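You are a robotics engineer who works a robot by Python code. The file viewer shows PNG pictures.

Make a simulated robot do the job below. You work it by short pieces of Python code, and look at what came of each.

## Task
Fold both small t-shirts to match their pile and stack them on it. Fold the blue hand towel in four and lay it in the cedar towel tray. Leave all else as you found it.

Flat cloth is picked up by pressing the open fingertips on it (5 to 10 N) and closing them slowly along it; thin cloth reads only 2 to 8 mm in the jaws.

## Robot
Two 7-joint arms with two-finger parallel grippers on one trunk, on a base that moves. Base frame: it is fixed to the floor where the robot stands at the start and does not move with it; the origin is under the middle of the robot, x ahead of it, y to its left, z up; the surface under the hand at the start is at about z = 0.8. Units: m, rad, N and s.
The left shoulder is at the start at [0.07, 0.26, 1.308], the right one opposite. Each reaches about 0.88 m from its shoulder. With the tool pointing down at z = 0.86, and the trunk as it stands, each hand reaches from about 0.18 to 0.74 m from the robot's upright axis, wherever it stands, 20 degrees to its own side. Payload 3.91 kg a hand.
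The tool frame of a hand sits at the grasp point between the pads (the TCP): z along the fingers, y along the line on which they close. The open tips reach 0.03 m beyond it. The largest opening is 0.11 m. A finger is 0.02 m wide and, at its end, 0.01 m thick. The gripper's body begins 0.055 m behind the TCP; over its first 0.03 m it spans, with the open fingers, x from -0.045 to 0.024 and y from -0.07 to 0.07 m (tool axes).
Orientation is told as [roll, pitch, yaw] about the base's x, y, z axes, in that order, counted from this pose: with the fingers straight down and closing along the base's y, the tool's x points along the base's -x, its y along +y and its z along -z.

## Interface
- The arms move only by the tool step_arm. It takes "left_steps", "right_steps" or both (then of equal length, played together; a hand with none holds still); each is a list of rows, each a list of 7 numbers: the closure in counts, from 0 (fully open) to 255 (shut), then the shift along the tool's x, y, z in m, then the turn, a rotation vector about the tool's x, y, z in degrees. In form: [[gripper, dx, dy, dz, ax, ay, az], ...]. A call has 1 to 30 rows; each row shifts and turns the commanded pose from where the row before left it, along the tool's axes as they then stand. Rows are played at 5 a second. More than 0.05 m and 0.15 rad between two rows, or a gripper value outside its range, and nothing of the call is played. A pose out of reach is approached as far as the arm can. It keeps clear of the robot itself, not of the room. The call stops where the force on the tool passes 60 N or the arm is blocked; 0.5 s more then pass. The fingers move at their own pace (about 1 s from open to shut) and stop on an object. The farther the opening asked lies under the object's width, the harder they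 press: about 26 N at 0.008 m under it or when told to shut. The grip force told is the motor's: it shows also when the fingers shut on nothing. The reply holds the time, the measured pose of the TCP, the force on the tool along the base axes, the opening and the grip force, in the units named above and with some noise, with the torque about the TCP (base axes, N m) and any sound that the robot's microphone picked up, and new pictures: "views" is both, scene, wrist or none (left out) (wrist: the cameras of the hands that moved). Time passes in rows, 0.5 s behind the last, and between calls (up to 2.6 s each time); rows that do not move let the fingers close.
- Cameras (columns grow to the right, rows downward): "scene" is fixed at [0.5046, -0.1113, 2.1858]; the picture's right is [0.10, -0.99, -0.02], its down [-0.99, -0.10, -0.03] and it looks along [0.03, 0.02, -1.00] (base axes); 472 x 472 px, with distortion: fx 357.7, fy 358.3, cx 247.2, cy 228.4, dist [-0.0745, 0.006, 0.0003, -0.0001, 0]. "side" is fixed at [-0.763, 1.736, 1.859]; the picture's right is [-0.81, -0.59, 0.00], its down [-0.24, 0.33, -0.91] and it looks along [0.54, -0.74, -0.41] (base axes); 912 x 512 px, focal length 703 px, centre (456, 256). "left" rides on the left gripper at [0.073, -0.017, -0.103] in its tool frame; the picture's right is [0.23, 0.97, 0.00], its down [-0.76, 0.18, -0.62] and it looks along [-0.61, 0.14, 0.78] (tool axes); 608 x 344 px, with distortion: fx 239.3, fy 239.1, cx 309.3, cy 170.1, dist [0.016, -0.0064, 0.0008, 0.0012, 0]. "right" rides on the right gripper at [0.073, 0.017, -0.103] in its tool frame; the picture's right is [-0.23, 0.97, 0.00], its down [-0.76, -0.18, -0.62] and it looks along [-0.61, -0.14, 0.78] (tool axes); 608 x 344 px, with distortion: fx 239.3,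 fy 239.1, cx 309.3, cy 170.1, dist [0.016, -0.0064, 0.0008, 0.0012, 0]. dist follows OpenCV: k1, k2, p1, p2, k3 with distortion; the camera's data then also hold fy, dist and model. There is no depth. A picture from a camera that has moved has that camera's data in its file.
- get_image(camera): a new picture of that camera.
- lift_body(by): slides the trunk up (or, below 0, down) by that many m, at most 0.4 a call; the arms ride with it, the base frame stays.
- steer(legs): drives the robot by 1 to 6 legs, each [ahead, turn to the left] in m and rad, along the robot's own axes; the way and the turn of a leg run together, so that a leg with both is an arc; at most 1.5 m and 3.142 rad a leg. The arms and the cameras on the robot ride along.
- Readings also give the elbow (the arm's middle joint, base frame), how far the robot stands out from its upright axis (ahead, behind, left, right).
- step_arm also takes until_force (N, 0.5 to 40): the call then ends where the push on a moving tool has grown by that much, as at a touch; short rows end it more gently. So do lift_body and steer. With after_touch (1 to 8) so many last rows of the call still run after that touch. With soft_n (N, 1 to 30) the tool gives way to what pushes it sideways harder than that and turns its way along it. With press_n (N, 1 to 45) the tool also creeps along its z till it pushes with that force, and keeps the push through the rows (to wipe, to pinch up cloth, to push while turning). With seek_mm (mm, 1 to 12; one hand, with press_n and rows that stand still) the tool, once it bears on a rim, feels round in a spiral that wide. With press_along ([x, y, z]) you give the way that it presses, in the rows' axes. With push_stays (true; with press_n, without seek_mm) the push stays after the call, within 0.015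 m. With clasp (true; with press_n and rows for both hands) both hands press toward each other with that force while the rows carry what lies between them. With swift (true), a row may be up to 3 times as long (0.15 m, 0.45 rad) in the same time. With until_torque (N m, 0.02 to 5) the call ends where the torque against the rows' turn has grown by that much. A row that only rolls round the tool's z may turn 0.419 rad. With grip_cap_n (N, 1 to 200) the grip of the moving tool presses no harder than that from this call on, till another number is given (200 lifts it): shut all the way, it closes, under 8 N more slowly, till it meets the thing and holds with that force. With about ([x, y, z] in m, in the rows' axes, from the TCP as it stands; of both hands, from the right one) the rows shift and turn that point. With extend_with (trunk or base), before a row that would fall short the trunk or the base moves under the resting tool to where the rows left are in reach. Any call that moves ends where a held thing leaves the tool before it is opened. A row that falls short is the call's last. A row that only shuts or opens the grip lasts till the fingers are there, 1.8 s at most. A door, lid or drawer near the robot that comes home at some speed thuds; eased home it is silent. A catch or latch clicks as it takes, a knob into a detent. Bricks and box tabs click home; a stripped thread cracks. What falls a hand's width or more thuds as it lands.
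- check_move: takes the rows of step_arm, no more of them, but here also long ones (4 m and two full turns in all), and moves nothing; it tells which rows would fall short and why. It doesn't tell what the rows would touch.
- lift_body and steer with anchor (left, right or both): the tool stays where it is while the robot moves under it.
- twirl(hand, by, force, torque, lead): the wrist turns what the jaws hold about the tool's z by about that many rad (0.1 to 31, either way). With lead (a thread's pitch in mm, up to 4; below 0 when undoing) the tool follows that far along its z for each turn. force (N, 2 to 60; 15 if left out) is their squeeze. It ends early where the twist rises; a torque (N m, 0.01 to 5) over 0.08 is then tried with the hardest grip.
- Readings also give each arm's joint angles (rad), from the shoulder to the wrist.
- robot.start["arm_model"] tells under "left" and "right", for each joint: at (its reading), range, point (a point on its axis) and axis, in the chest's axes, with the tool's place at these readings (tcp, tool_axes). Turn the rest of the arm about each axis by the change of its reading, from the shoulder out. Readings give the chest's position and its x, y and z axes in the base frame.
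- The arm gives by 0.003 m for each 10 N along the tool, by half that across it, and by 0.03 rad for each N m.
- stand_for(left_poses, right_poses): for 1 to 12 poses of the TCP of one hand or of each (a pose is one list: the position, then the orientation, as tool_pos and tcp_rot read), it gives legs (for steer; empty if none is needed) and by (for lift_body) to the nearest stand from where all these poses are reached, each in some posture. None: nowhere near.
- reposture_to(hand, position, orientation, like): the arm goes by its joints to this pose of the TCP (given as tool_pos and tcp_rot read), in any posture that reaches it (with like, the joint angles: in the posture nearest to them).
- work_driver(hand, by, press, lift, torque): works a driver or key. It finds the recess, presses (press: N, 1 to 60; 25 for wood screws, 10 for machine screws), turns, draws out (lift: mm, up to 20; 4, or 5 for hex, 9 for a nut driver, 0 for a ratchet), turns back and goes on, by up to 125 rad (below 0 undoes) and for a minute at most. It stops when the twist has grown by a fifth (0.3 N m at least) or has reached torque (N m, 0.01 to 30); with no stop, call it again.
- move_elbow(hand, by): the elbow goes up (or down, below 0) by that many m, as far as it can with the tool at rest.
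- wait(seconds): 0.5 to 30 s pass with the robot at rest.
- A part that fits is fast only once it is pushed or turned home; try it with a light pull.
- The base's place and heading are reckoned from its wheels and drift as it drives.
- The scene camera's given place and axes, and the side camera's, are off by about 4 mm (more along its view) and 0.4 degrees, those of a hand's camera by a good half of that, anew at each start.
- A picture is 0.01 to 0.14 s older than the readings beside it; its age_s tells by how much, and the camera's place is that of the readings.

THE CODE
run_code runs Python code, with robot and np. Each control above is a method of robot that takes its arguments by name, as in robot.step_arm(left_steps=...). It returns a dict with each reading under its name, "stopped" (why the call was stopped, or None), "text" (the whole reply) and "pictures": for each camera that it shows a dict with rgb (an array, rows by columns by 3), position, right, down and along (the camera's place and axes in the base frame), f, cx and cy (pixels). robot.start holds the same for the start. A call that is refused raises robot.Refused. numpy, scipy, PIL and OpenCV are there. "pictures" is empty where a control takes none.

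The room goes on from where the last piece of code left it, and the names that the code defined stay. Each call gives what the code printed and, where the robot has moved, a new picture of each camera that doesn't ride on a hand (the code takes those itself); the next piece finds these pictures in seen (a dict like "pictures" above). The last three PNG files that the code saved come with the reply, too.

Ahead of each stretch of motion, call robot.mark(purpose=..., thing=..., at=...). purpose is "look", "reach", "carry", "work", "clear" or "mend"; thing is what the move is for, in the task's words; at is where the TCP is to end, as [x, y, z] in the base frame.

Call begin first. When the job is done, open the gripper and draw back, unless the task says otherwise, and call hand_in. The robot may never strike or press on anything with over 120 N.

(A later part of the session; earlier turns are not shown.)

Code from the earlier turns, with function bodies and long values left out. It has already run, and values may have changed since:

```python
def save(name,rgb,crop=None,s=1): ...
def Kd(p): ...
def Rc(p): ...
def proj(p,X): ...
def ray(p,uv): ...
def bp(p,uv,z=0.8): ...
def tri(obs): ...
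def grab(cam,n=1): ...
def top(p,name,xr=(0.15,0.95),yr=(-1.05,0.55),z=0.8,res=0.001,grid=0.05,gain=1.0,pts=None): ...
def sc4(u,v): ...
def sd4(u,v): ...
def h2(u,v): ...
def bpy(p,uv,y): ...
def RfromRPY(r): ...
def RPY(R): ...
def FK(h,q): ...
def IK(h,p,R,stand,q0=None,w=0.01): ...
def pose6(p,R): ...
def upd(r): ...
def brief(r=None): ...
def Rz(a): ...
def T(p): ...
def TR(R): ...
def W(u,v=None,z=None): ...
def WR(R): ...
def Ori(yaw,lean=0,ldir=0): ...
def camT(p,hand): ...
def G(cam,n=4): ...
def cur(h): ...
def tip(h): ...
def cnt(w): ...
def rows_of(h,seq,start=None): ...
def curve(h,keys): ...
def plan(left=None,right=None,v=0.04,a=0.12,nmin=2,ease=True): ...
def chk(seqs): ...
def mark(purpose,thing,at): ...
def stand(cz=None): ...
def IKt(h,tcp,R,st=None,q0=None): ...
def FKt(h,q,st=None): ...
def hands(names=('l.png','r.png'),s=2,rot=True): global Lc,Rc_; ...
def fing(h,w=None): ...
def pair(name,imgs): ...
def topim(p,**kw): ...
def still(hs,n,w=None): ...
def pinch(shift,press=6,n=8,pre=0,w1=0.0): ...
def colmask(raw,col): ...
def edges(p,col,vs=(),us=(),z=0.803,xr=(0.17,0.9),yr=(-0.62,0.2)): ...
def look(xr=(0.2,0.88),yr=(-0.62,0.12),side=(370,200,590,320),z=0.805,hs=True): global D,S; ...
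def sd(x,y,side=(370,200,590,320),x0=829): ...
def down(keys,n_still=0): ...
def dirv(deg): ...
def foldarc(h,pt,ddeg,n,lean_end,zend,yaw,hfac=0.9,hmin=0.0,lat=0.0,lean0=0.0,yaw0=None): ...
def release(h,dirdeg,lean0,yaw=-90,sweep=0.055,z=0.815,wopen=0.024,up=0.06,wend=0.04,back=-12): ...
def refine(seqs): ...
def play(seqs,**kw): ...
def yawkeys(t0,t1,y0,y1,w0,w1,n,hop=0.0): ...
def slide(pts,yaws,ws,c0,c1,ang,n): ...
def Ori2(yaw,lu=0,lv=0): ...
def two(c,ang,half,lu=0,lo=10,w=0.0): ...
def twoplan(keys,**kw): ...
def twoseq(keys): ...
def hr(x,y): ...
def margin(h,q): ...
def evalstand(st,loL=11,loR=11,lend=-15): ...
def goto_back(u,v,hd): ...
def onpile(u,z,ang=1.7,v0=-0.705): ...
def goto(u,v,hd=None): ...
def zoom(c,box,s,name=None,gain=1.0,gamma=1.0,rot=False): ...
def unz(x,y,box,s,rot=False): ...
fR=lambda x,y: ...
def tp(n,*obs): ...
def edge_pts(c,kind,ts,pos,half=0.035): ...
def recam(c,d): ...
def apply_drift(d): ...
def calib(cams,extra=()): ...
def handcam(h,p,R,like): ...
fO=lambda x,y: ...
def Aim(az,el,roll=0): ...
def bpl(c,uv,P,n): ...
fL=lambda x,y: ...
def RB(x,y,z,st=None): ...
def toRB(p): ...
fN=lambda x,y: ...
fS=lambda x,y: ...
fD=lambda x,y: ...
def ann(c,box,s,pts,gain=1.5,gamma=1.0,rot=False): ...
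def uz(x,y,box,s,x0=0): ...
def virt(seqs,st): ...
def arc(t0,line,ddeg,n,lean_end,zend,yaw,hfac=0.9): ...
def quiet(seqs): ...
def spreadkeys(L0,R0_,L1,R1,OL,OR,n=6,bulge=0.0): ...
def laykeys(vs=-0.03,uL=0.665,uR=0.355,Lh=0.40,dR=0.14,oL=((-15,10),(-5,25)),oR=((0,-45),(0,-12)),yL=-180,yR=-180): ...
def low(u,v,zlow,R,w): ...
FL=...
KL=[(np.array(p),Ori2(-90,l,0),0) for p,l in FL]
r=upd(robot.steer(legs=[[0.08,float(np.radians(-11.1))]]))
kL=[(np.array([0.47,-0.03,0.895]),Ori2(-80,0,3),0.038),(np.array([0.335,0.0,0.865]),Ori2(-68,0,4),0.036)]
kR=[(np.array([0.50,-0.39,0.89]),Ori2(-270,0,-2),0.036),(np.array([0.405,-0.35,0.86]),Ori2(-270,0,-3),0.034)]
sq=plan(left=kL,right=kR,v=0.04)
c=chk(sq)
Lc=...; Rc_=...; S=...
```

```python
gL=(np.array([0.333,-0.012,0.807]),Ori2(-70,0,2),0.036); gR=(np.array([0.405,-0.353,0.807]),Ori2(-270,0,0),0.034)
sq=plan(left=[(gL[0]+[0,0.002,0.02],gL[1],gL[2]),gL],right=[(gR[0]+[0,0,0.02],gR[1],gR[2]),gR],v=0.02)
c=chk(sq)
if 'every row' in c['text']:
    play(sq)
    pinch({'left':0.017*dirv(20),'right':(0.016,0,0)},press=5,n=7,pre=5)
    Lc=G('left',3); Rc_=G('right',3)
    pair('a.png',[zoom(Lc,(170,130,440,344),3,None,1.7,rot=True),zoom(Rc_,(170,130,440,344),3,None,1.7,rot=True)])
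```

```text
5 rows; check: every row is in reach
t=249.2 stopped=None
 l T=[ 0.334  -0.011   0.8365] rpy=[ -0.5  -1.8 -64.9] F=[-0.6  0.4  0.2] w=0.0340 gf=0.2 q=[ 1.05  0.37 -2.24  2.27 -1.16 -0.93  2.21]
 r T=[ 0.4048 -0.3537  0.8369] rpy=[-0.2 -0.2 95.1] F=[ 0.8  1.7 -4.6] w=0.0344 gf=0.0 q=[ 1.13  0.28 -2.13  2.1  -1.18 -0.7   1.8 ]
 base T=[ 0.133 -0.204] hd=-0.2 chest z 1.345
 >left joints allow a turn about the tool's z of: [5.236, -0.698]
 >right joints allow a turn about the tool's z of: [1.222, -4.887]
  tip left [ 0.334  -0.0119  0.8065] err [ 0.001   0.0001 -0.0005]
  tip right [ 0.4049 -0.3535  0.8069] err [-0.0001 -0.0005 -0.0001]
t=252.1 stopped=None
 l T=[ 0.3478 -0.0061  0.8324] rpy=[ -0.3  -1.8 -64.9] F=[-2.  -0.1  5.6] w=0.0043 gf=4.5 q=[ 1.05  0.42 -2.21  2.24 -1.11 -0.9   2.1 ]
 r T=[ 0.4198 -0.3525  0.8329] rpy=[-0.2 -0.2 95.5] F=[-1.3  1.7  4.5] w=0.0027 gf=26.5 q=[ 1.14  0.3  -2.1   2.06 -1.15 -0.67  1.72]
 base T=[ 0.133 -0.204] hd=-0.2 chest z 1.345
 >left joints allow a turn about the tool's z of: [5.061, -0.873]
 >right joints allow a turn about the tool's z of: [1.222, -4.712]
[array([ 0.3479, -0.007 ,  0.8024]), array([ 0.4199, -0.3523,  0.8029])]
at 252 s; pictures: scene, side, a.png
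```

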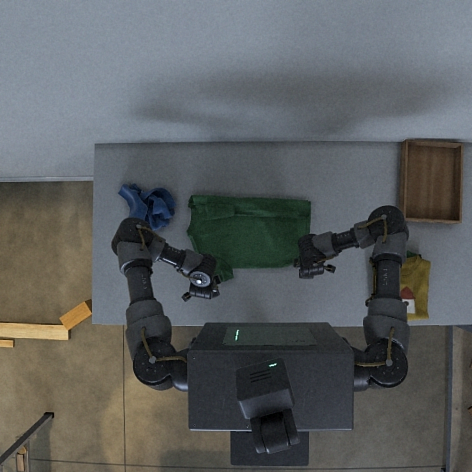

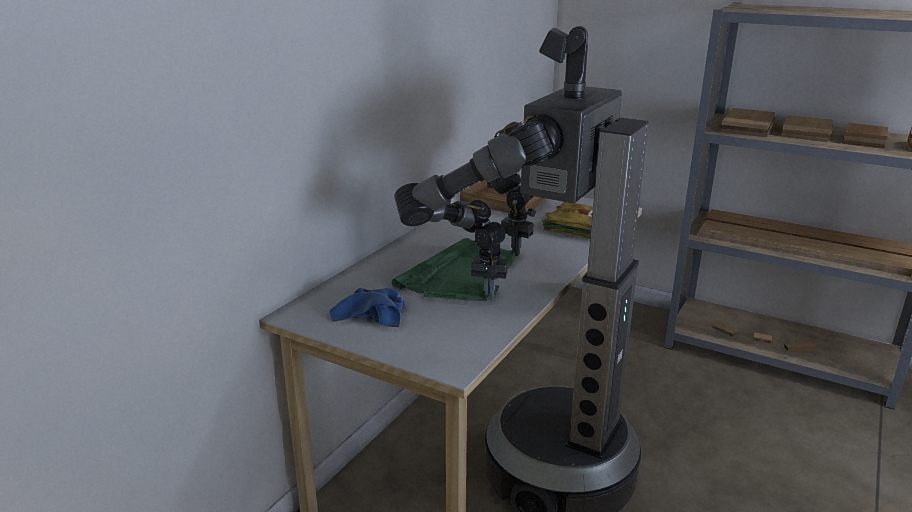

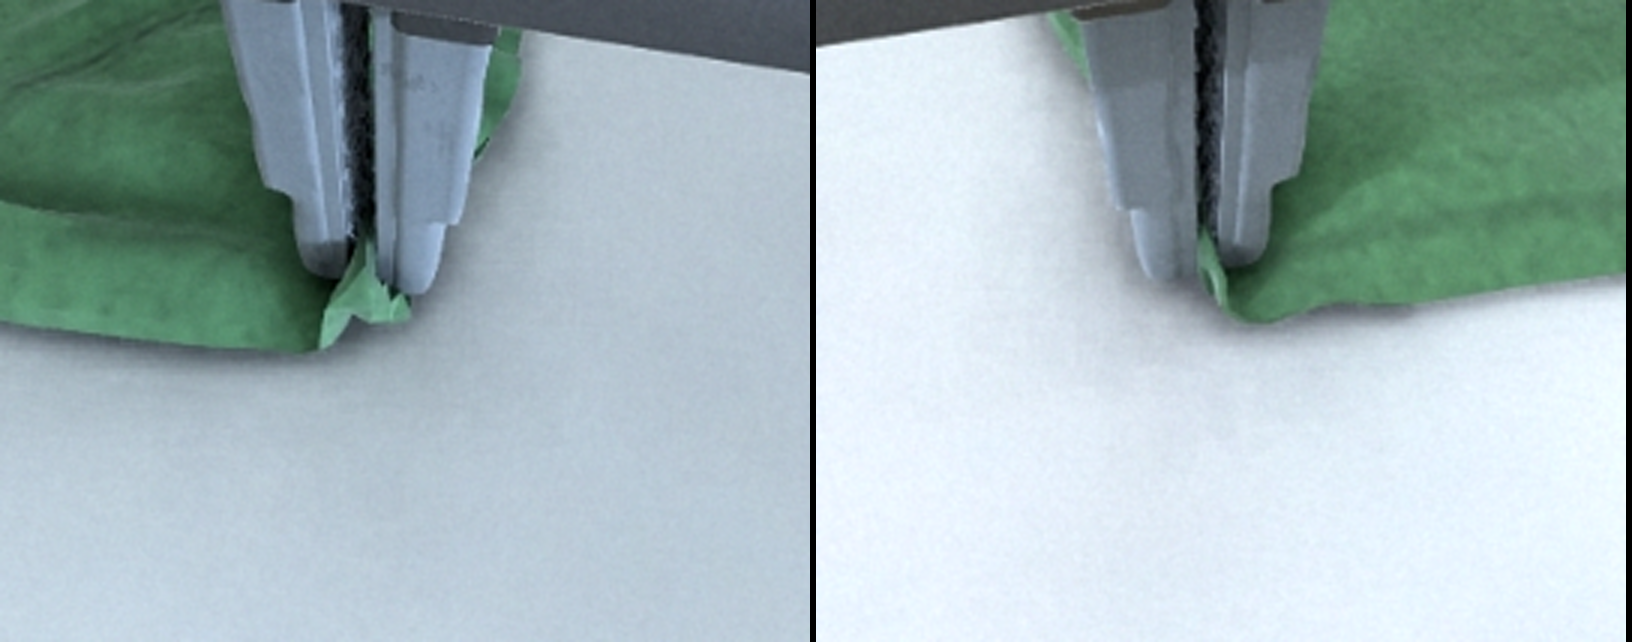

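```python
n=13
for le in (35,28,22):
    aL=foldarc('left',(0.464,0),0,n,le,0.831,-105,hfac=0.92,lat=-0.003,yaw0=-70)
    aR=foldarc('right',(0.454,0),0,n,35,0.822,-270,hfac=0.9,hmin=0.04,lat=-0.007)
    sq={'left':aL,'right':aR}; c=chk(sq)
    if 'every row' in c['text']: break
print([round(float(np.linalg.norm(a[0]-b[0])),3) for a,b in zip(aL,aR)],aL[-1][0],aR[-1][0])
if 'every row' in c['text']:
    mark('work','green t-shirt',aL[-1][0]); play(sq)
    look(xr=(0.2,0.88),yr=(-0.55,0.19),side=(360,210,560,320)); edges(S,'g',vs=(0.08,0.04,0.0,-0.06,-0.1,-0.2,-0.3),z=0.812)
```

```text
13 rows; check: every row is in reach
[0.353, 0.352, 0.351, 0.351, 0.351, 0.354, 0.355, 0.356, 0.357, 0.359, 0.36, 0.361, 0.361] [ 0.58006343 -0.00998898  0.831     ] [ 0.48812523 -0.35933216  0.822     ]
t=255.2 stopped=None
 l T=[ 0.5987 -0.0098  0.8538] rpy=[-34.   -8.5 -97.6] F=[-1.2  0.3  0.1] w=0.0041 gf=3.4 q=[ 1.32  0.07 -2.32  0.89 -1.22  0.72  0.55]
 r T=[ 0.5066 -0.3604  0.8437] rpy=[35.   0.  94.8] F=[ 1.9  2.2 -5.5] w=0.0025 gf=25.7 q=[ 1.23  0.23 -2.03  1.35 -1.24  0.34  1.12]
 base T=[ 0.133 -0.204] hd=-0.2 chest z 1.345
 >left joints allow a turn about the tool's z of: [3.665, -2.618]
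 >right joints allow a turn about the tool's z of: [1.92, -4.363]
  tip left [ 0.5815 -0.0098  0.8292] err [ 0.0015  0.0002 -0.0018]
  tip right [ 0.4894 -0.3604  0.8191] err [ 0.0013 -0.0011 -0.0029]
  v=0.080 u from 0.481 to 0.574
  v=0.040 u from 0.472 to 0.598
  v=0.000 u from 0.470 to 0.565
  v=-0.060 u from 0.468 to 0.660
  v=-0.100 u from 0.464 to 0.657
  v=-0.200 u from 0.459 to 0.656
  v=-0.300 u from 0.457 to 0.651
at 255 s; pictures: scene, side, a.png, l.png, r.png
```

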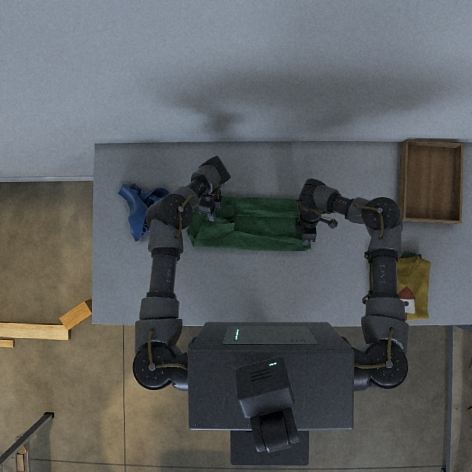

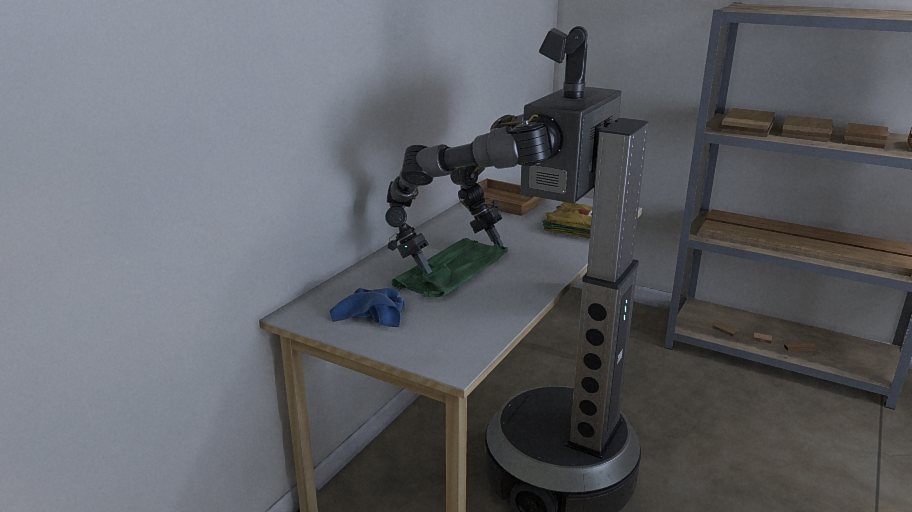

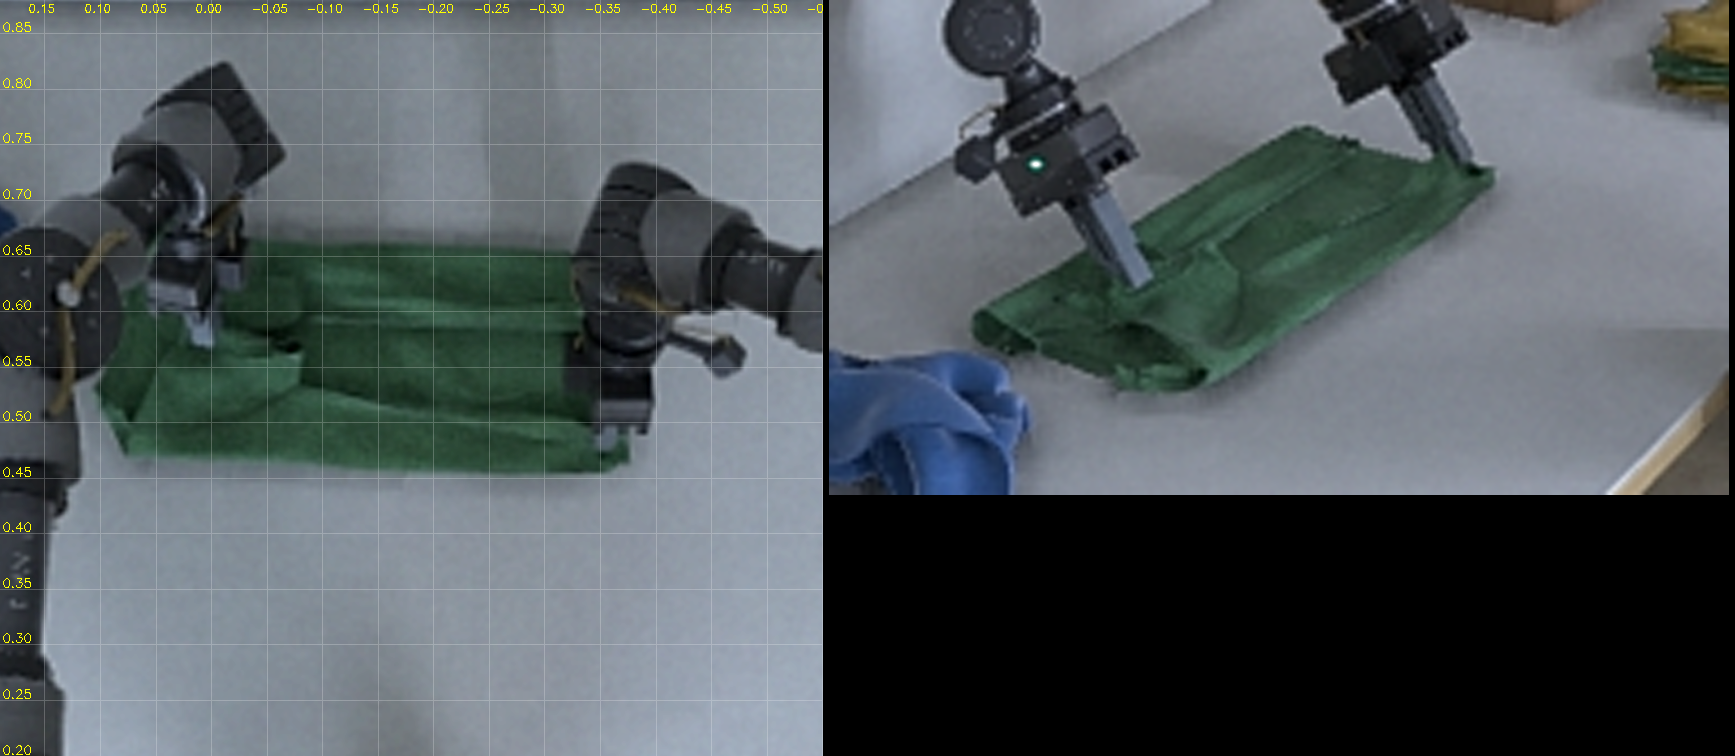

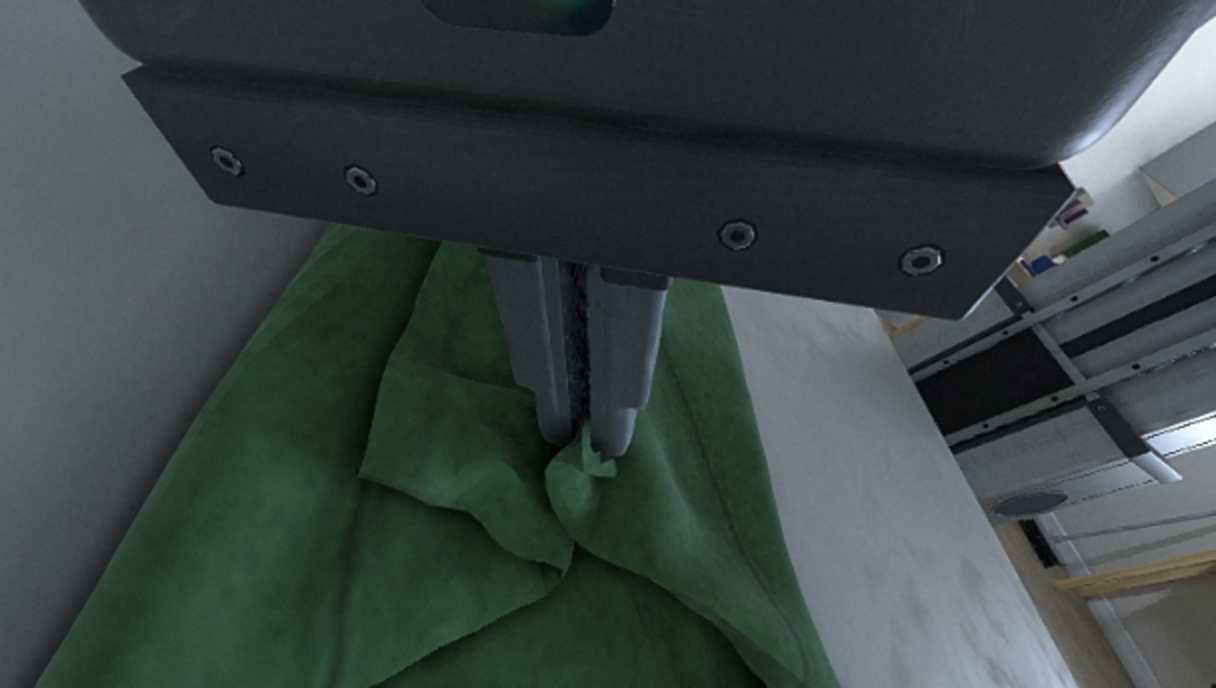

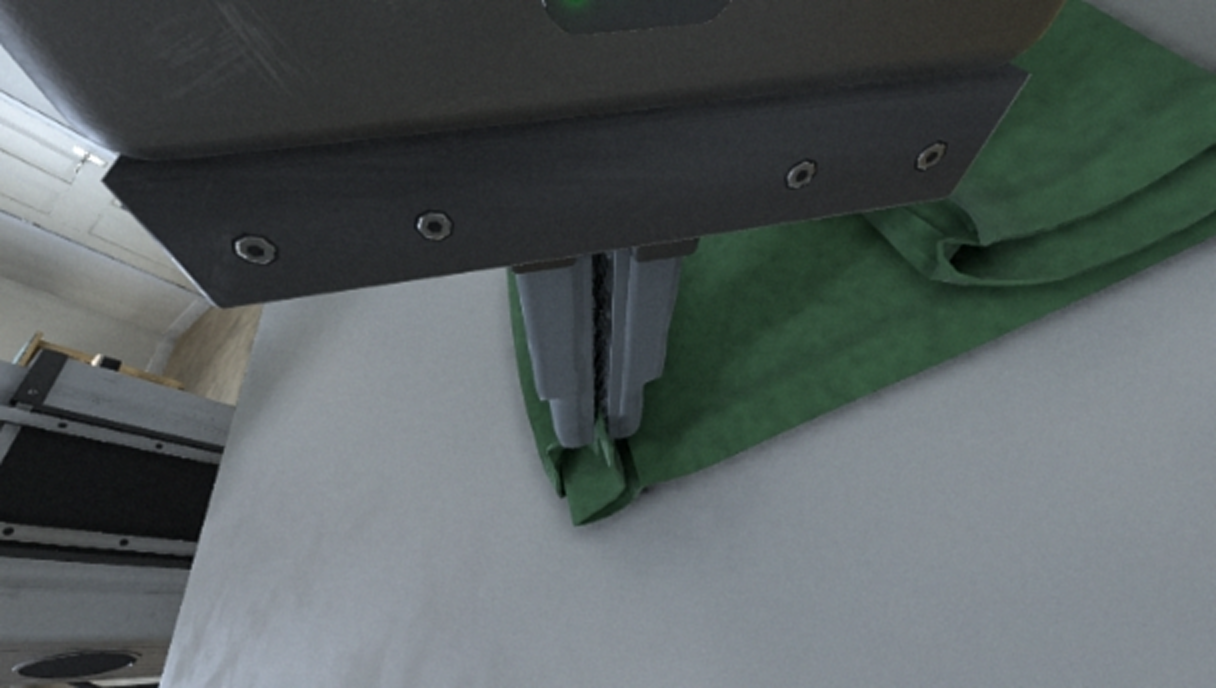

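```python
sq={'left':release('left',0,35,yaw=-105,sweep=0.032,z=0.828,up=0.055,wopen=0.02),'right':release('right',0,35,yaw=-270,sweep=0.04,z=0.815,up=0.06)}
c=chk(sq)
if 'every row' in c['text']:
    mark('clear','green t-shirt',sq['left'][-1][0]); play(sq)
    look(xr=(0.2,0.88),yr=(-0.55,0.19),side=(360,210,560,320)); edges(S,'g',vs=(0.08,0.04,0.0,-0.06,-0.1,-0.2,-0.3),us=(0.48,0.5,0.56,0.6,0.64),z=0.812)
```

```text
11 rows; check: every row is in reach
t=258.3 stopped=None
 l T=[ 0.6282 -0.012   0.9155] rpy=[  0.1  -0.1 -99.9] F=[-0.9  0.2  0. ] w=0.0401 gf=0.0 q=[ 1.5   0.4  -2.08  1.68 -1.04 -0.12  1.  ]
 r T=[ 0.5464 -0.3617  0.9074] rpy=[ 0.1 -0.2 94.8] F=[ 1.1  1.5 -5.1] w=0.0400 gf=0.1 q=[ 1.39  0.38 -1.99  1.93 -1.17 -0.32  1.52]
 base T=[ 0.133 -0.204] hd=-0.2 chest z 1.345
 >left joints allow a turn about the tool's z of: [4.189, -2.094]
 >right joints allow a turn about the tool's z of: [1.396, -4.538]
  tip left [ 0.6282 -0.0121  0.8855] err [0.0003 0.0003 0.0005]
  tip right [ 0.5464 -0.3616  0.8774] err [ 0.0003 -0.0012 -0.0001]
  v=0.080 u from 0.485 to 0.605
  v=0.040 u from 0.475 to 0.579
  v=0.000 u from 0.472 to 0.609
  v=-0.060 u from 0.470 to 0.661
  v=-0.100 u from 0.466 to 0.657
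  v=-0.200 u from 0.459 to 0.656
  v=-0.300 u from 0.451 to 0.652
  u=0.480 v from -0.369 to 0.077
  u=0.500 v from -0.348 to 0.088
  u=0.560 v from -0.325 to 0.088
  u=0.600 v from -0.349 to 0.083
  u=0.640 v from -0.369 to -0.034
at 258 s; pictures: scene, side, a.png, l.png, r.png
```

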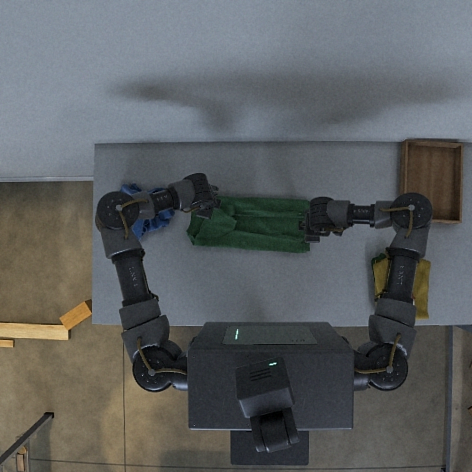

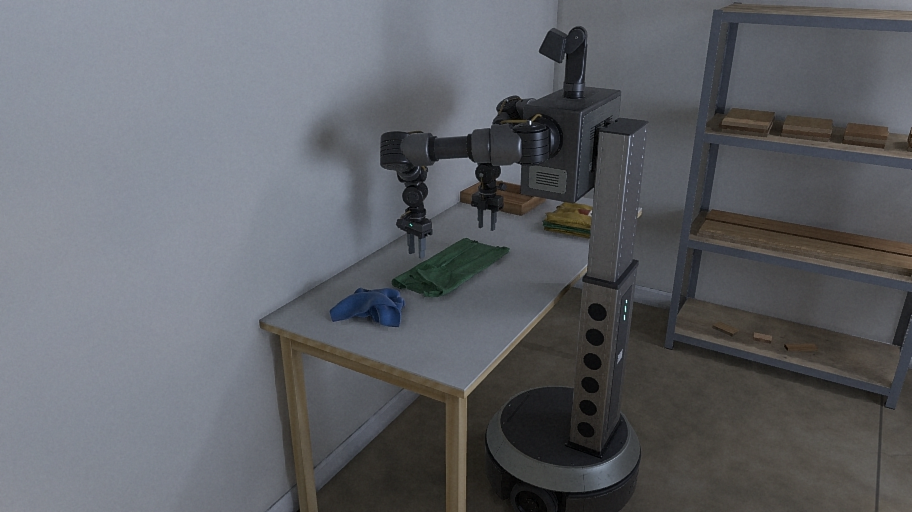

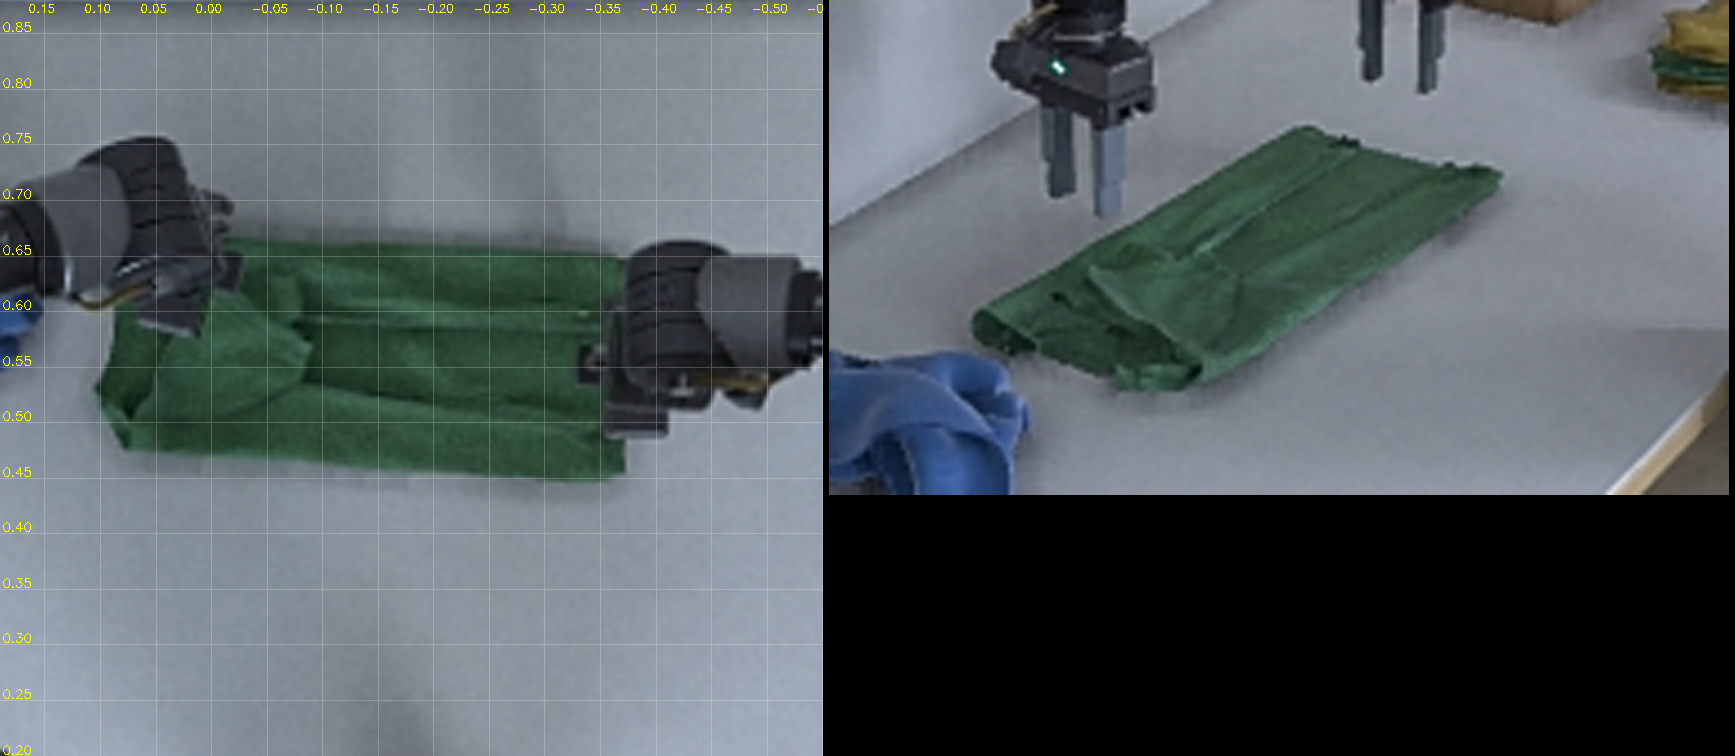

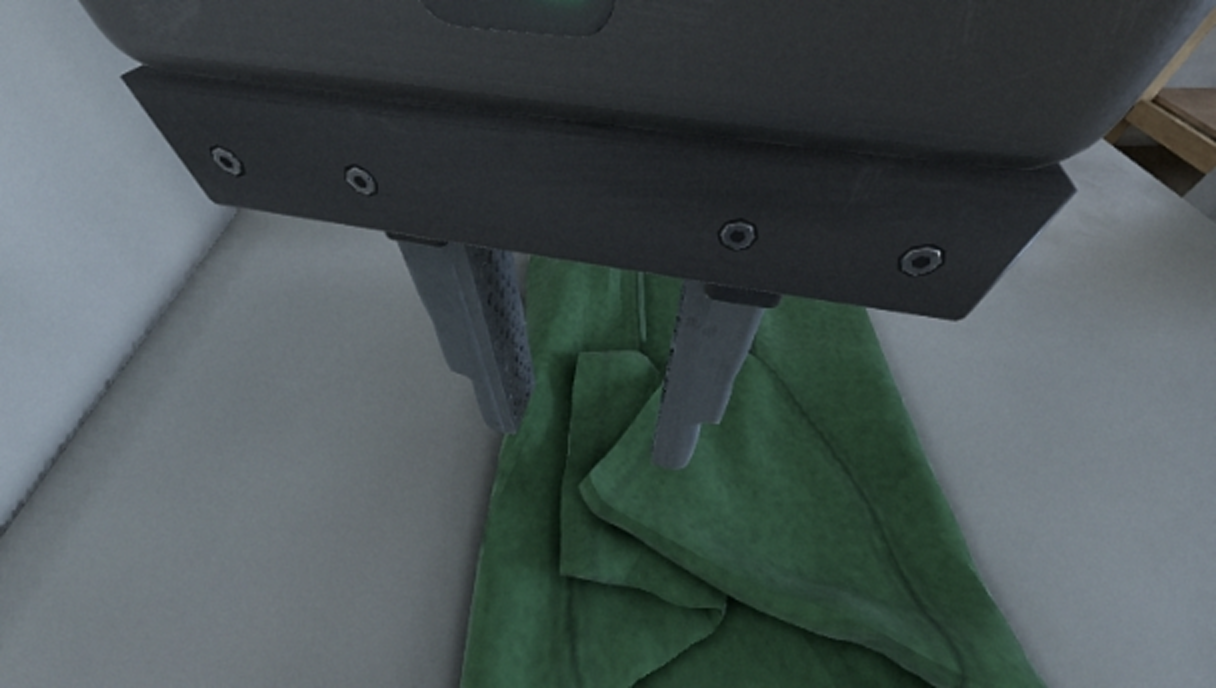

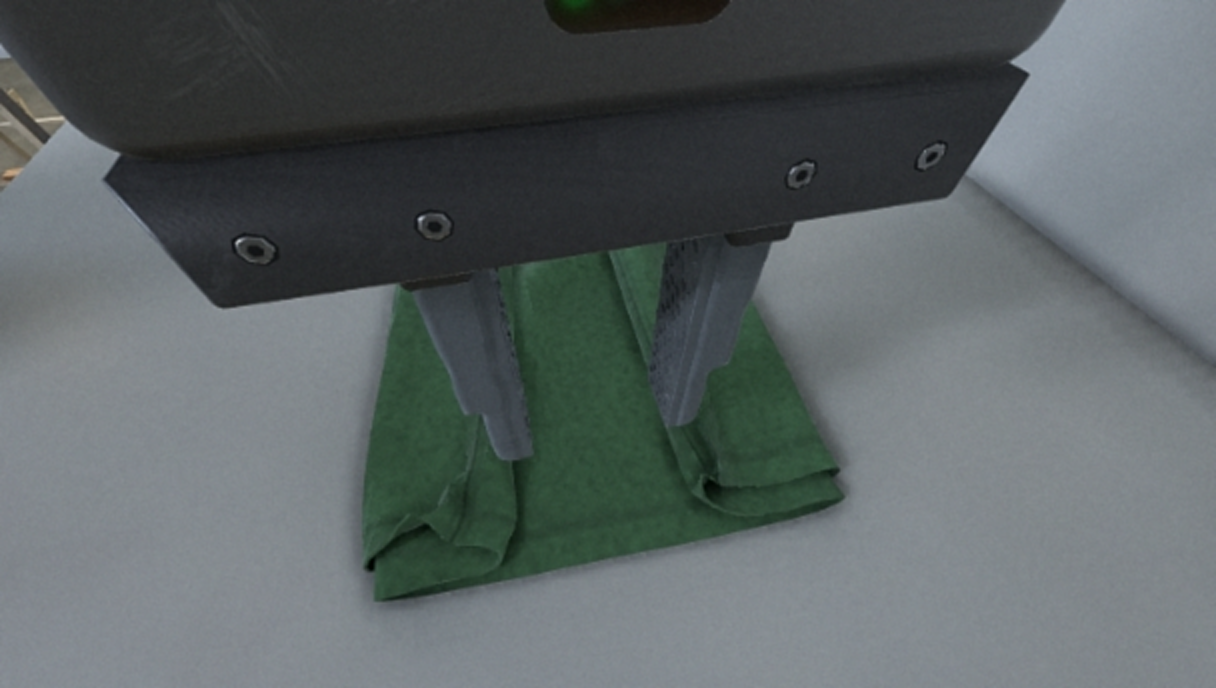

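```python
P={'left':np.array([0.568,-0.01,0.816]),'right':np.array([0.553,-0.315,0.812])}
for yL in (-180,-160):
    Y={'left':yL-2.9,'right':-272.9}; Wd={'left':0.06,'right':0.1}
    sl=slide(P,Y,Wd,(0.561,-0.143),(0.512,-0.205),92.9,16)
    pre={h:[(P[h]+[0,0,0.03],Ori(Y[h]),Wd[h])] for h in P}
    print(yL,quiet({h:pre[h]+sl[h] for h in P})[:500], sl['left'][-1][0].round(3), sl['right'][-1][0].round(3))
```

```text
-180 every row is in reach [ 0.379 -0.205  0.816] [ 0.684 -0.204  0.812]
-160 every row is in reach [ 0.379 -0.205  0.816] [ 0.684 -0.204  0.812]
at 258 s; pictures: scene, side
```

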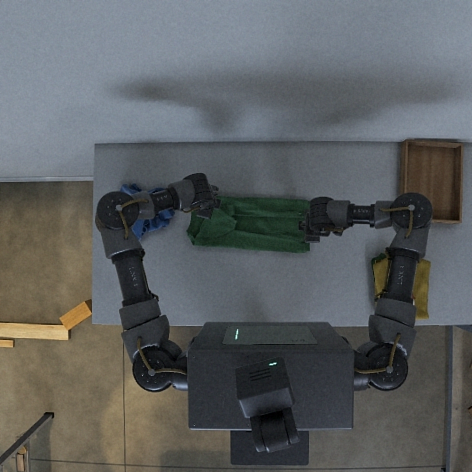

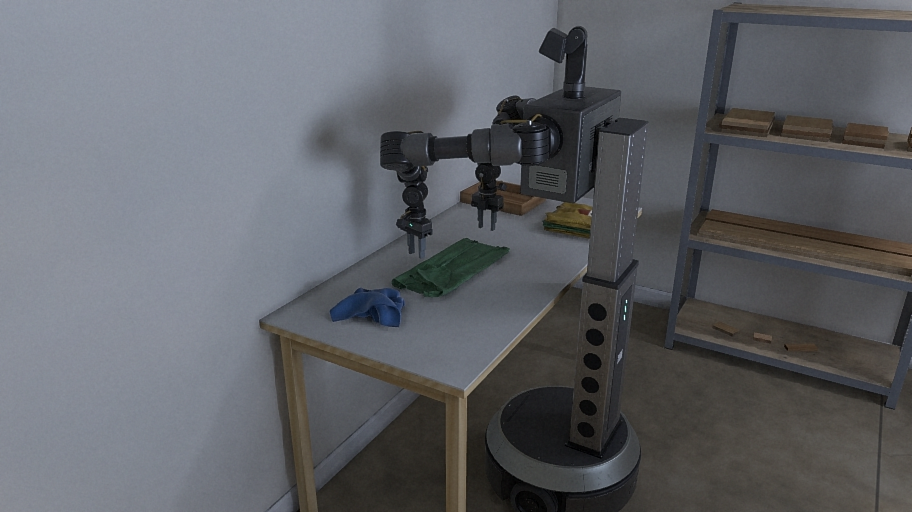

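```python
P={'left':np.array([0.568,-0.002,0.811]),'right':np.array([0.553,-0.315,0.810])}
Y={'left':-182.9,'right':-272.9}; Wd={'left':0.055,'right':0.1}
sq=plan(left=[(P['left']+[0.012,0,0.055],Ori(-160),0.055),(P['left']+[0,0,0.025],Ori(Y['left']),0.055),(P['left'],Ori(Y['left']),0.055)],
        right=[(P['right']+[0,-0.012,0.055],Ori(-272),0.09),(P['right']+[0,0,0.025],Ori(Y['right']),0.1),(P['right'],Ori(Y['right']),0.1)],v=0.025,a=0.14)
c=chk(sq)
if 'every row' in c['text']:
    mark('reach','green t-shirt',P['left']); play(sq)
    P={h:tip(h) for h in P}
    sl=slide(P,Y,Wd,(0.561,-0.143),(0.512,-0.205),92.9,17)
    sq={h:[(P[h],Ori(Y[h]),Wd[h])]*6+sl[h] for h in P}
    mark('work','green t-shirt',sl['left'][-1][0]); play(sq,press_n=3)
    look(xr=(0.2,0.88),yr=(-0.55,0.19),side=(360,210,560,320))
```

```text
13 rows; check: every row is in reach
t=261.5 stopped=None
 l T=[ 0.5674 -0.0026  0.841 ] rpy=[  -0.2   -0.2 -178. ] F=[-1.3  0.6  0.5] w=0.0533 gf=0.1 q=[ 1.37  0.4  -2.2   1.73 -0.89 -0.29 -0.33]
 r T=[ 0.5529 -0.3143  0.8394] rpy=[ 0.1  0.  92.4] F=[ 0.8  1.6 -4.5] w=0.1001 gf=0.0 q=[ 1.25  0.23 -2.01  1.66 -1.09 -0.36  1.46]
 base T=[ 0.133 -0.204] hd=-0.2 chest z 1.345
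 >left joints allow a turn about the tool's z of: [2.793, -3.491]
 >right joints allow a turn about the tool's z of: [1.571, -4.712]
  tip left [ 0.5673 -0.0025  0.811 ] err [-0.0007 -0.0005  0.    ]
  tip right [ 0.5528 -0.3143  0.8094] err [-0.0002  0.0007 -0.0006]
t=266.5 stopped=None
 l T=[ 0.3713 -0.2065  0.8347] rpy=[ -0.2   0.1 -84.8] F=[-0.5  1.5  3.6] w=0.0533 gf=0.2 q=[ 1.01 -0.13 -1.99  1.84 -1.4  -0.62  2.03]
 r T=[ 0.6851 -0.2068  0.8342] rpy=[ 1.000e-01  4.000e-01 -1.757e+02] F=[1.  0.9 3.6] w=0.1001 gf=0.1 q=[ 1.34 -0.25 -2.38  0.85 -0.84  0.26 -0.25]
 base T=[ 0.133 -0.204] hd=-0.2 chest z 1.345
 >left joints allow a turn about the tool's z of: [5.236, -0.873]
 >right joints allow a turn about the tool's z of: [5.061, -2.793]
  tip left [ 0.3712 -0.2064  0.8047] err [-0.0002 -0.0006 -0.0063]
  tip right [ 0.6853 -0.2069  0.8042] err [ 0.0018 -0.0024 -0.0052]
at 267 s; pictures: scene, side, a.png, l.png, r.png
```

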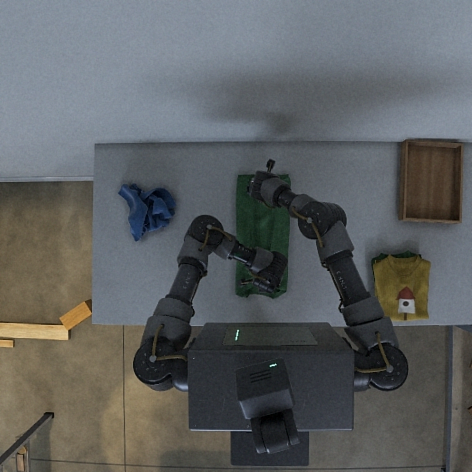

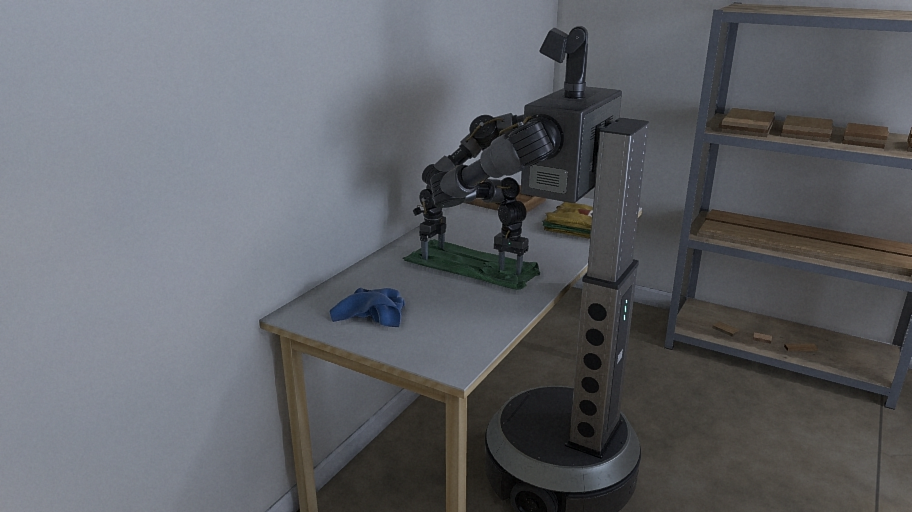

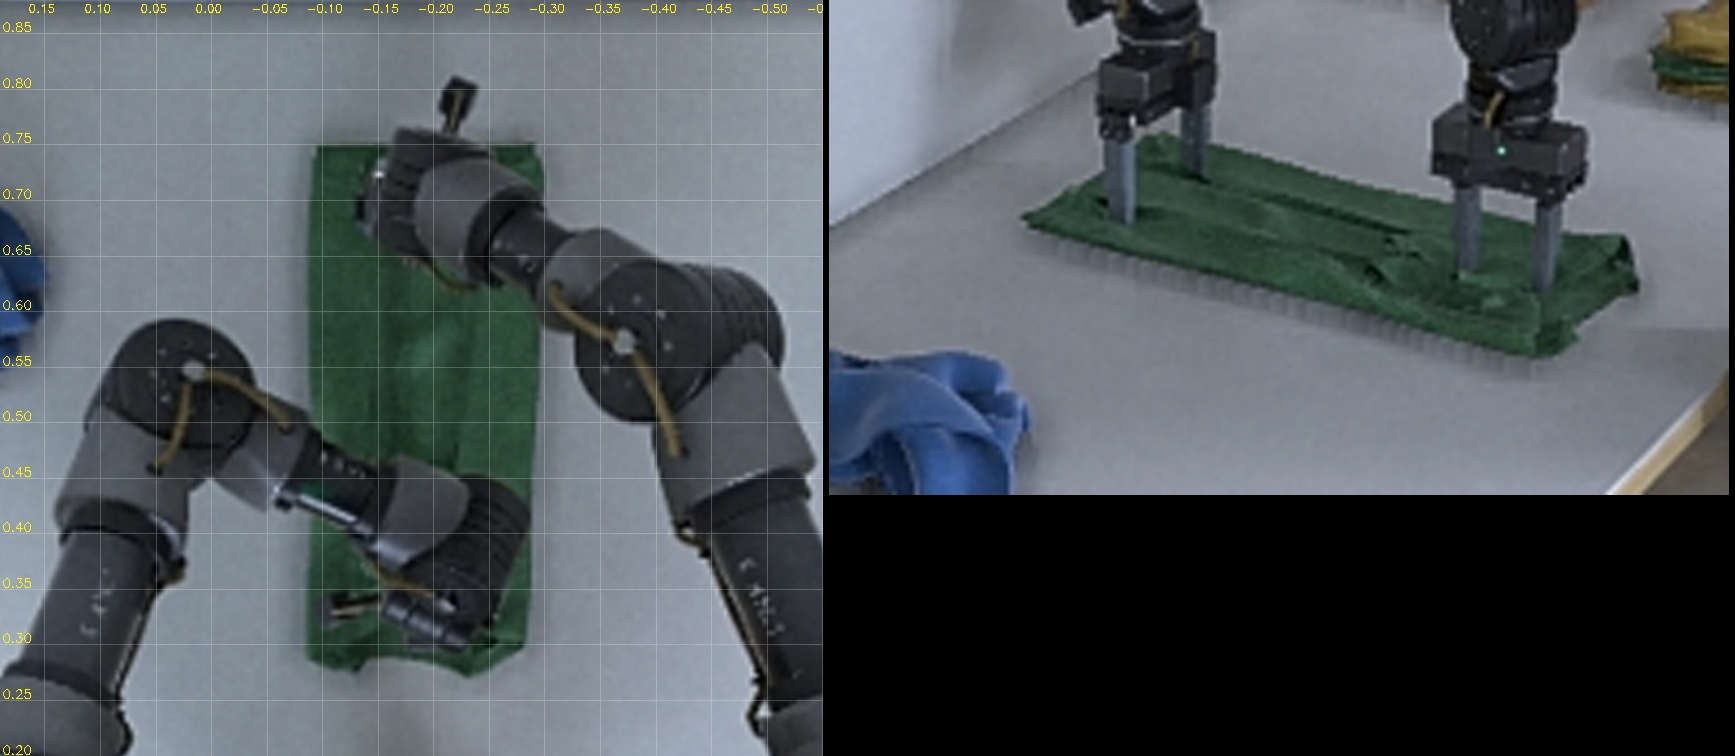

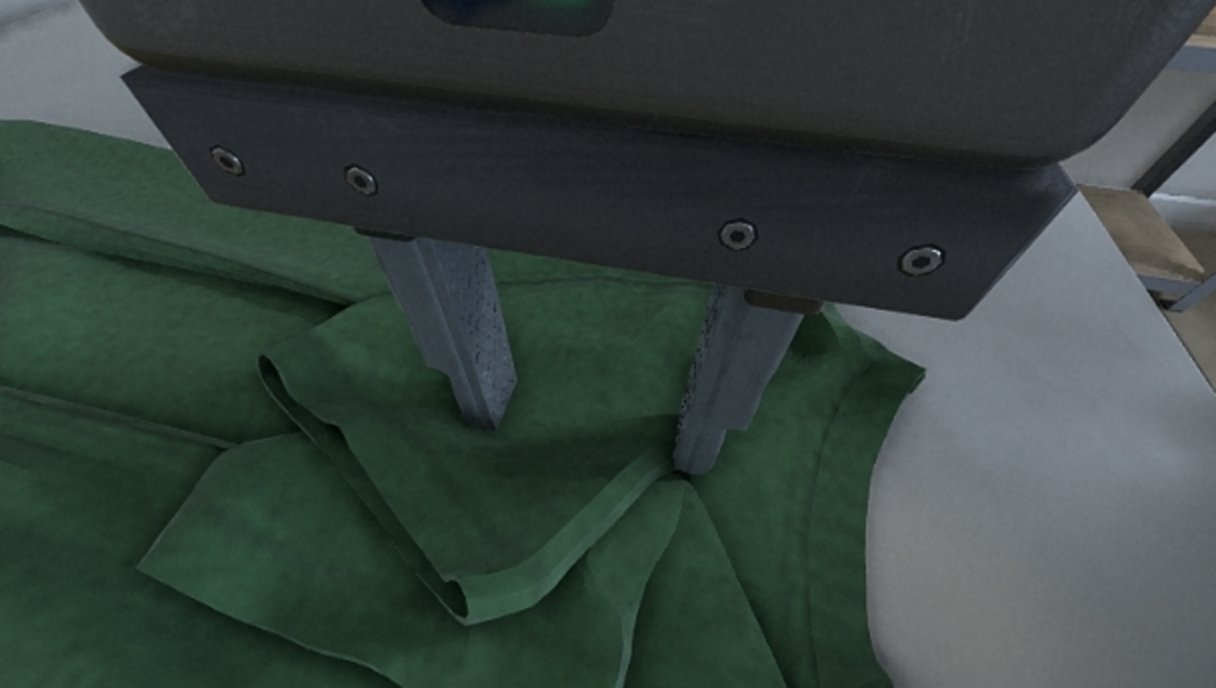

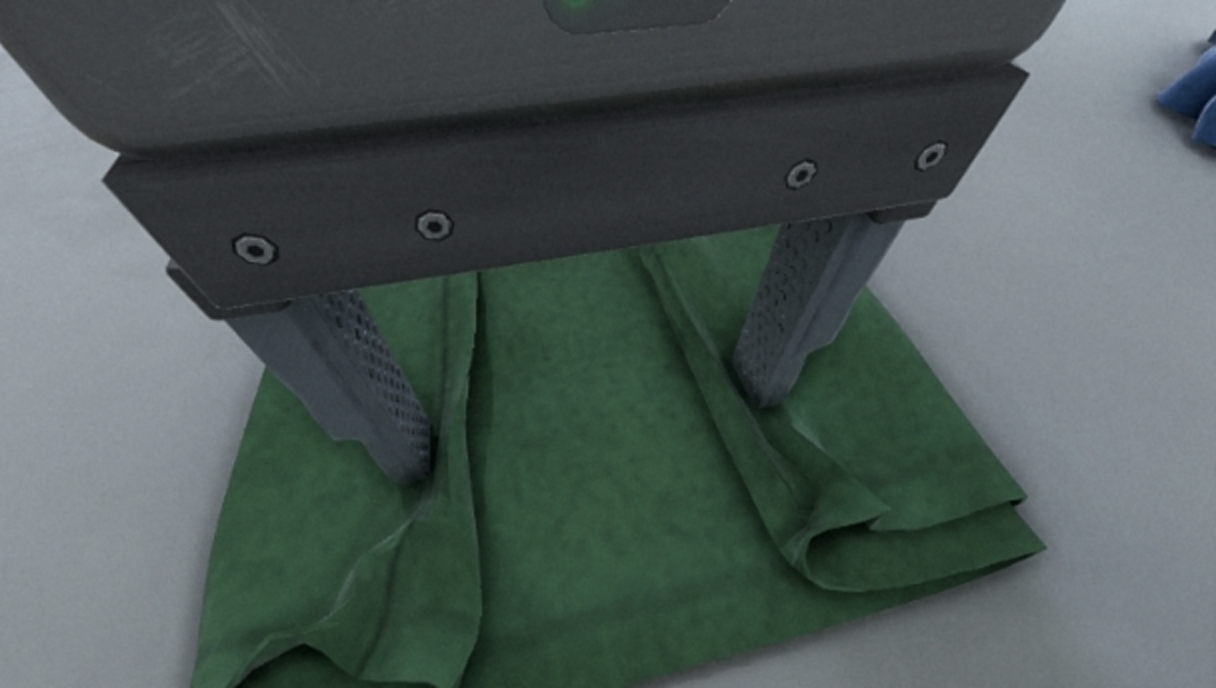

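```python
tl=tip('left'); tr=tip('right')
a,b=two((0.305,-0.204,0.868),0,0.074,0,11,0.042)
kL=[(tl+[0,0.002,0.035],Ori(-90),0.053),(np.array([0.335,-0.145,0.878]),Ori2(-90,0,8),0.046),(a[0]+[0,0.002,0],a[1],0.042),a]
kR=[(tr+[0,0,0.035],Ori(-180),0.098),(np.array([0.58,-0.255,0.885]),Ori2(-215,0,-4),0.07),(np.array([0.40,-0.288,0.888]),Ori2(-258,0,-10),0.046),b]
sq=plan(left=kL,right=kR,v=0.04,a=0.14); c=chk(sq)
if 'every row' in c['text']:
    mark('reach','green t-shirt',(0.305,-0.204,0.806)); play(sq); Lc=G('left',4); Rc_=G('right',4); S=G('scene',10); d=calib([Lc,Rc_])
    pair('l.png',[topim(Lc,xr=(0.24,0.46),yr=(-0.33,-0.07),res=0.0004,z=0.812,gain=1.7,grid=0.02,pts=fing('left')),topim(Rc_,xr=(0.24,0.46),yr=(-0.33,-0.07),res=0.0004,z=0.812,gain=1.7,grid=0.02,pts=fing('right'))])
    pair('a.png',[topim(S,xr=(0.24,0.80),yr=(-0.4,0.0),res=0.0007,z=0.81,gain=2.0),topim(Lc,xr=(0.24,0.80),yr=(-0.4,0.0),res=0.0007,z=0.81,gain=1.8),topim(Rc_,xr=(0.24,0.80),yr=(-0.4,0.0),res=0.0007,z=0.81,gain=1.8)])
```

```text
15 rows; check: every row is in reach
t=270.0 stopped=None
 l T=[ 0.3055 -0.1242  0.8962] rpy=[  0.2 -11.  -84.9] F=[-0.7  0.2  0. ] w=0.0421 gf=0.0 q=[ 1.18 -0.13 -2.3   2.41 -1.27 -0.92  2.51]
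 r T=[ 0.3047 -0.2858  0.8952] rpy=[  0.1 -11.1  95.3] F=[ 1.2  1.2 -5. ] w=0.0425 gf=0.1 q=[ 1.17 -0.11 -2.29  2.41 -1.28 -0.92  2.5 ]
 base T=[ 0.133 -0.204] hd=-0.2 chest z 1.345
 >left joints allow a turn about the tool's z of: [5.411, -0.524]
 >right joints allow a turn about the tool's z of: [0.524, -5.411]
  tip left [ 0.3056 -0.13    0.8668] err [ 0.0006  0.     -0.0012]
  tip right [ 0.3046 -0.28    0.8658] err [-0.0004 -0.002  -0.0022]
drift [-0.0036  0.    ] -0.35 9 0 0.0002
at 270 s; pictures: scene, side, l.png, a.png
```

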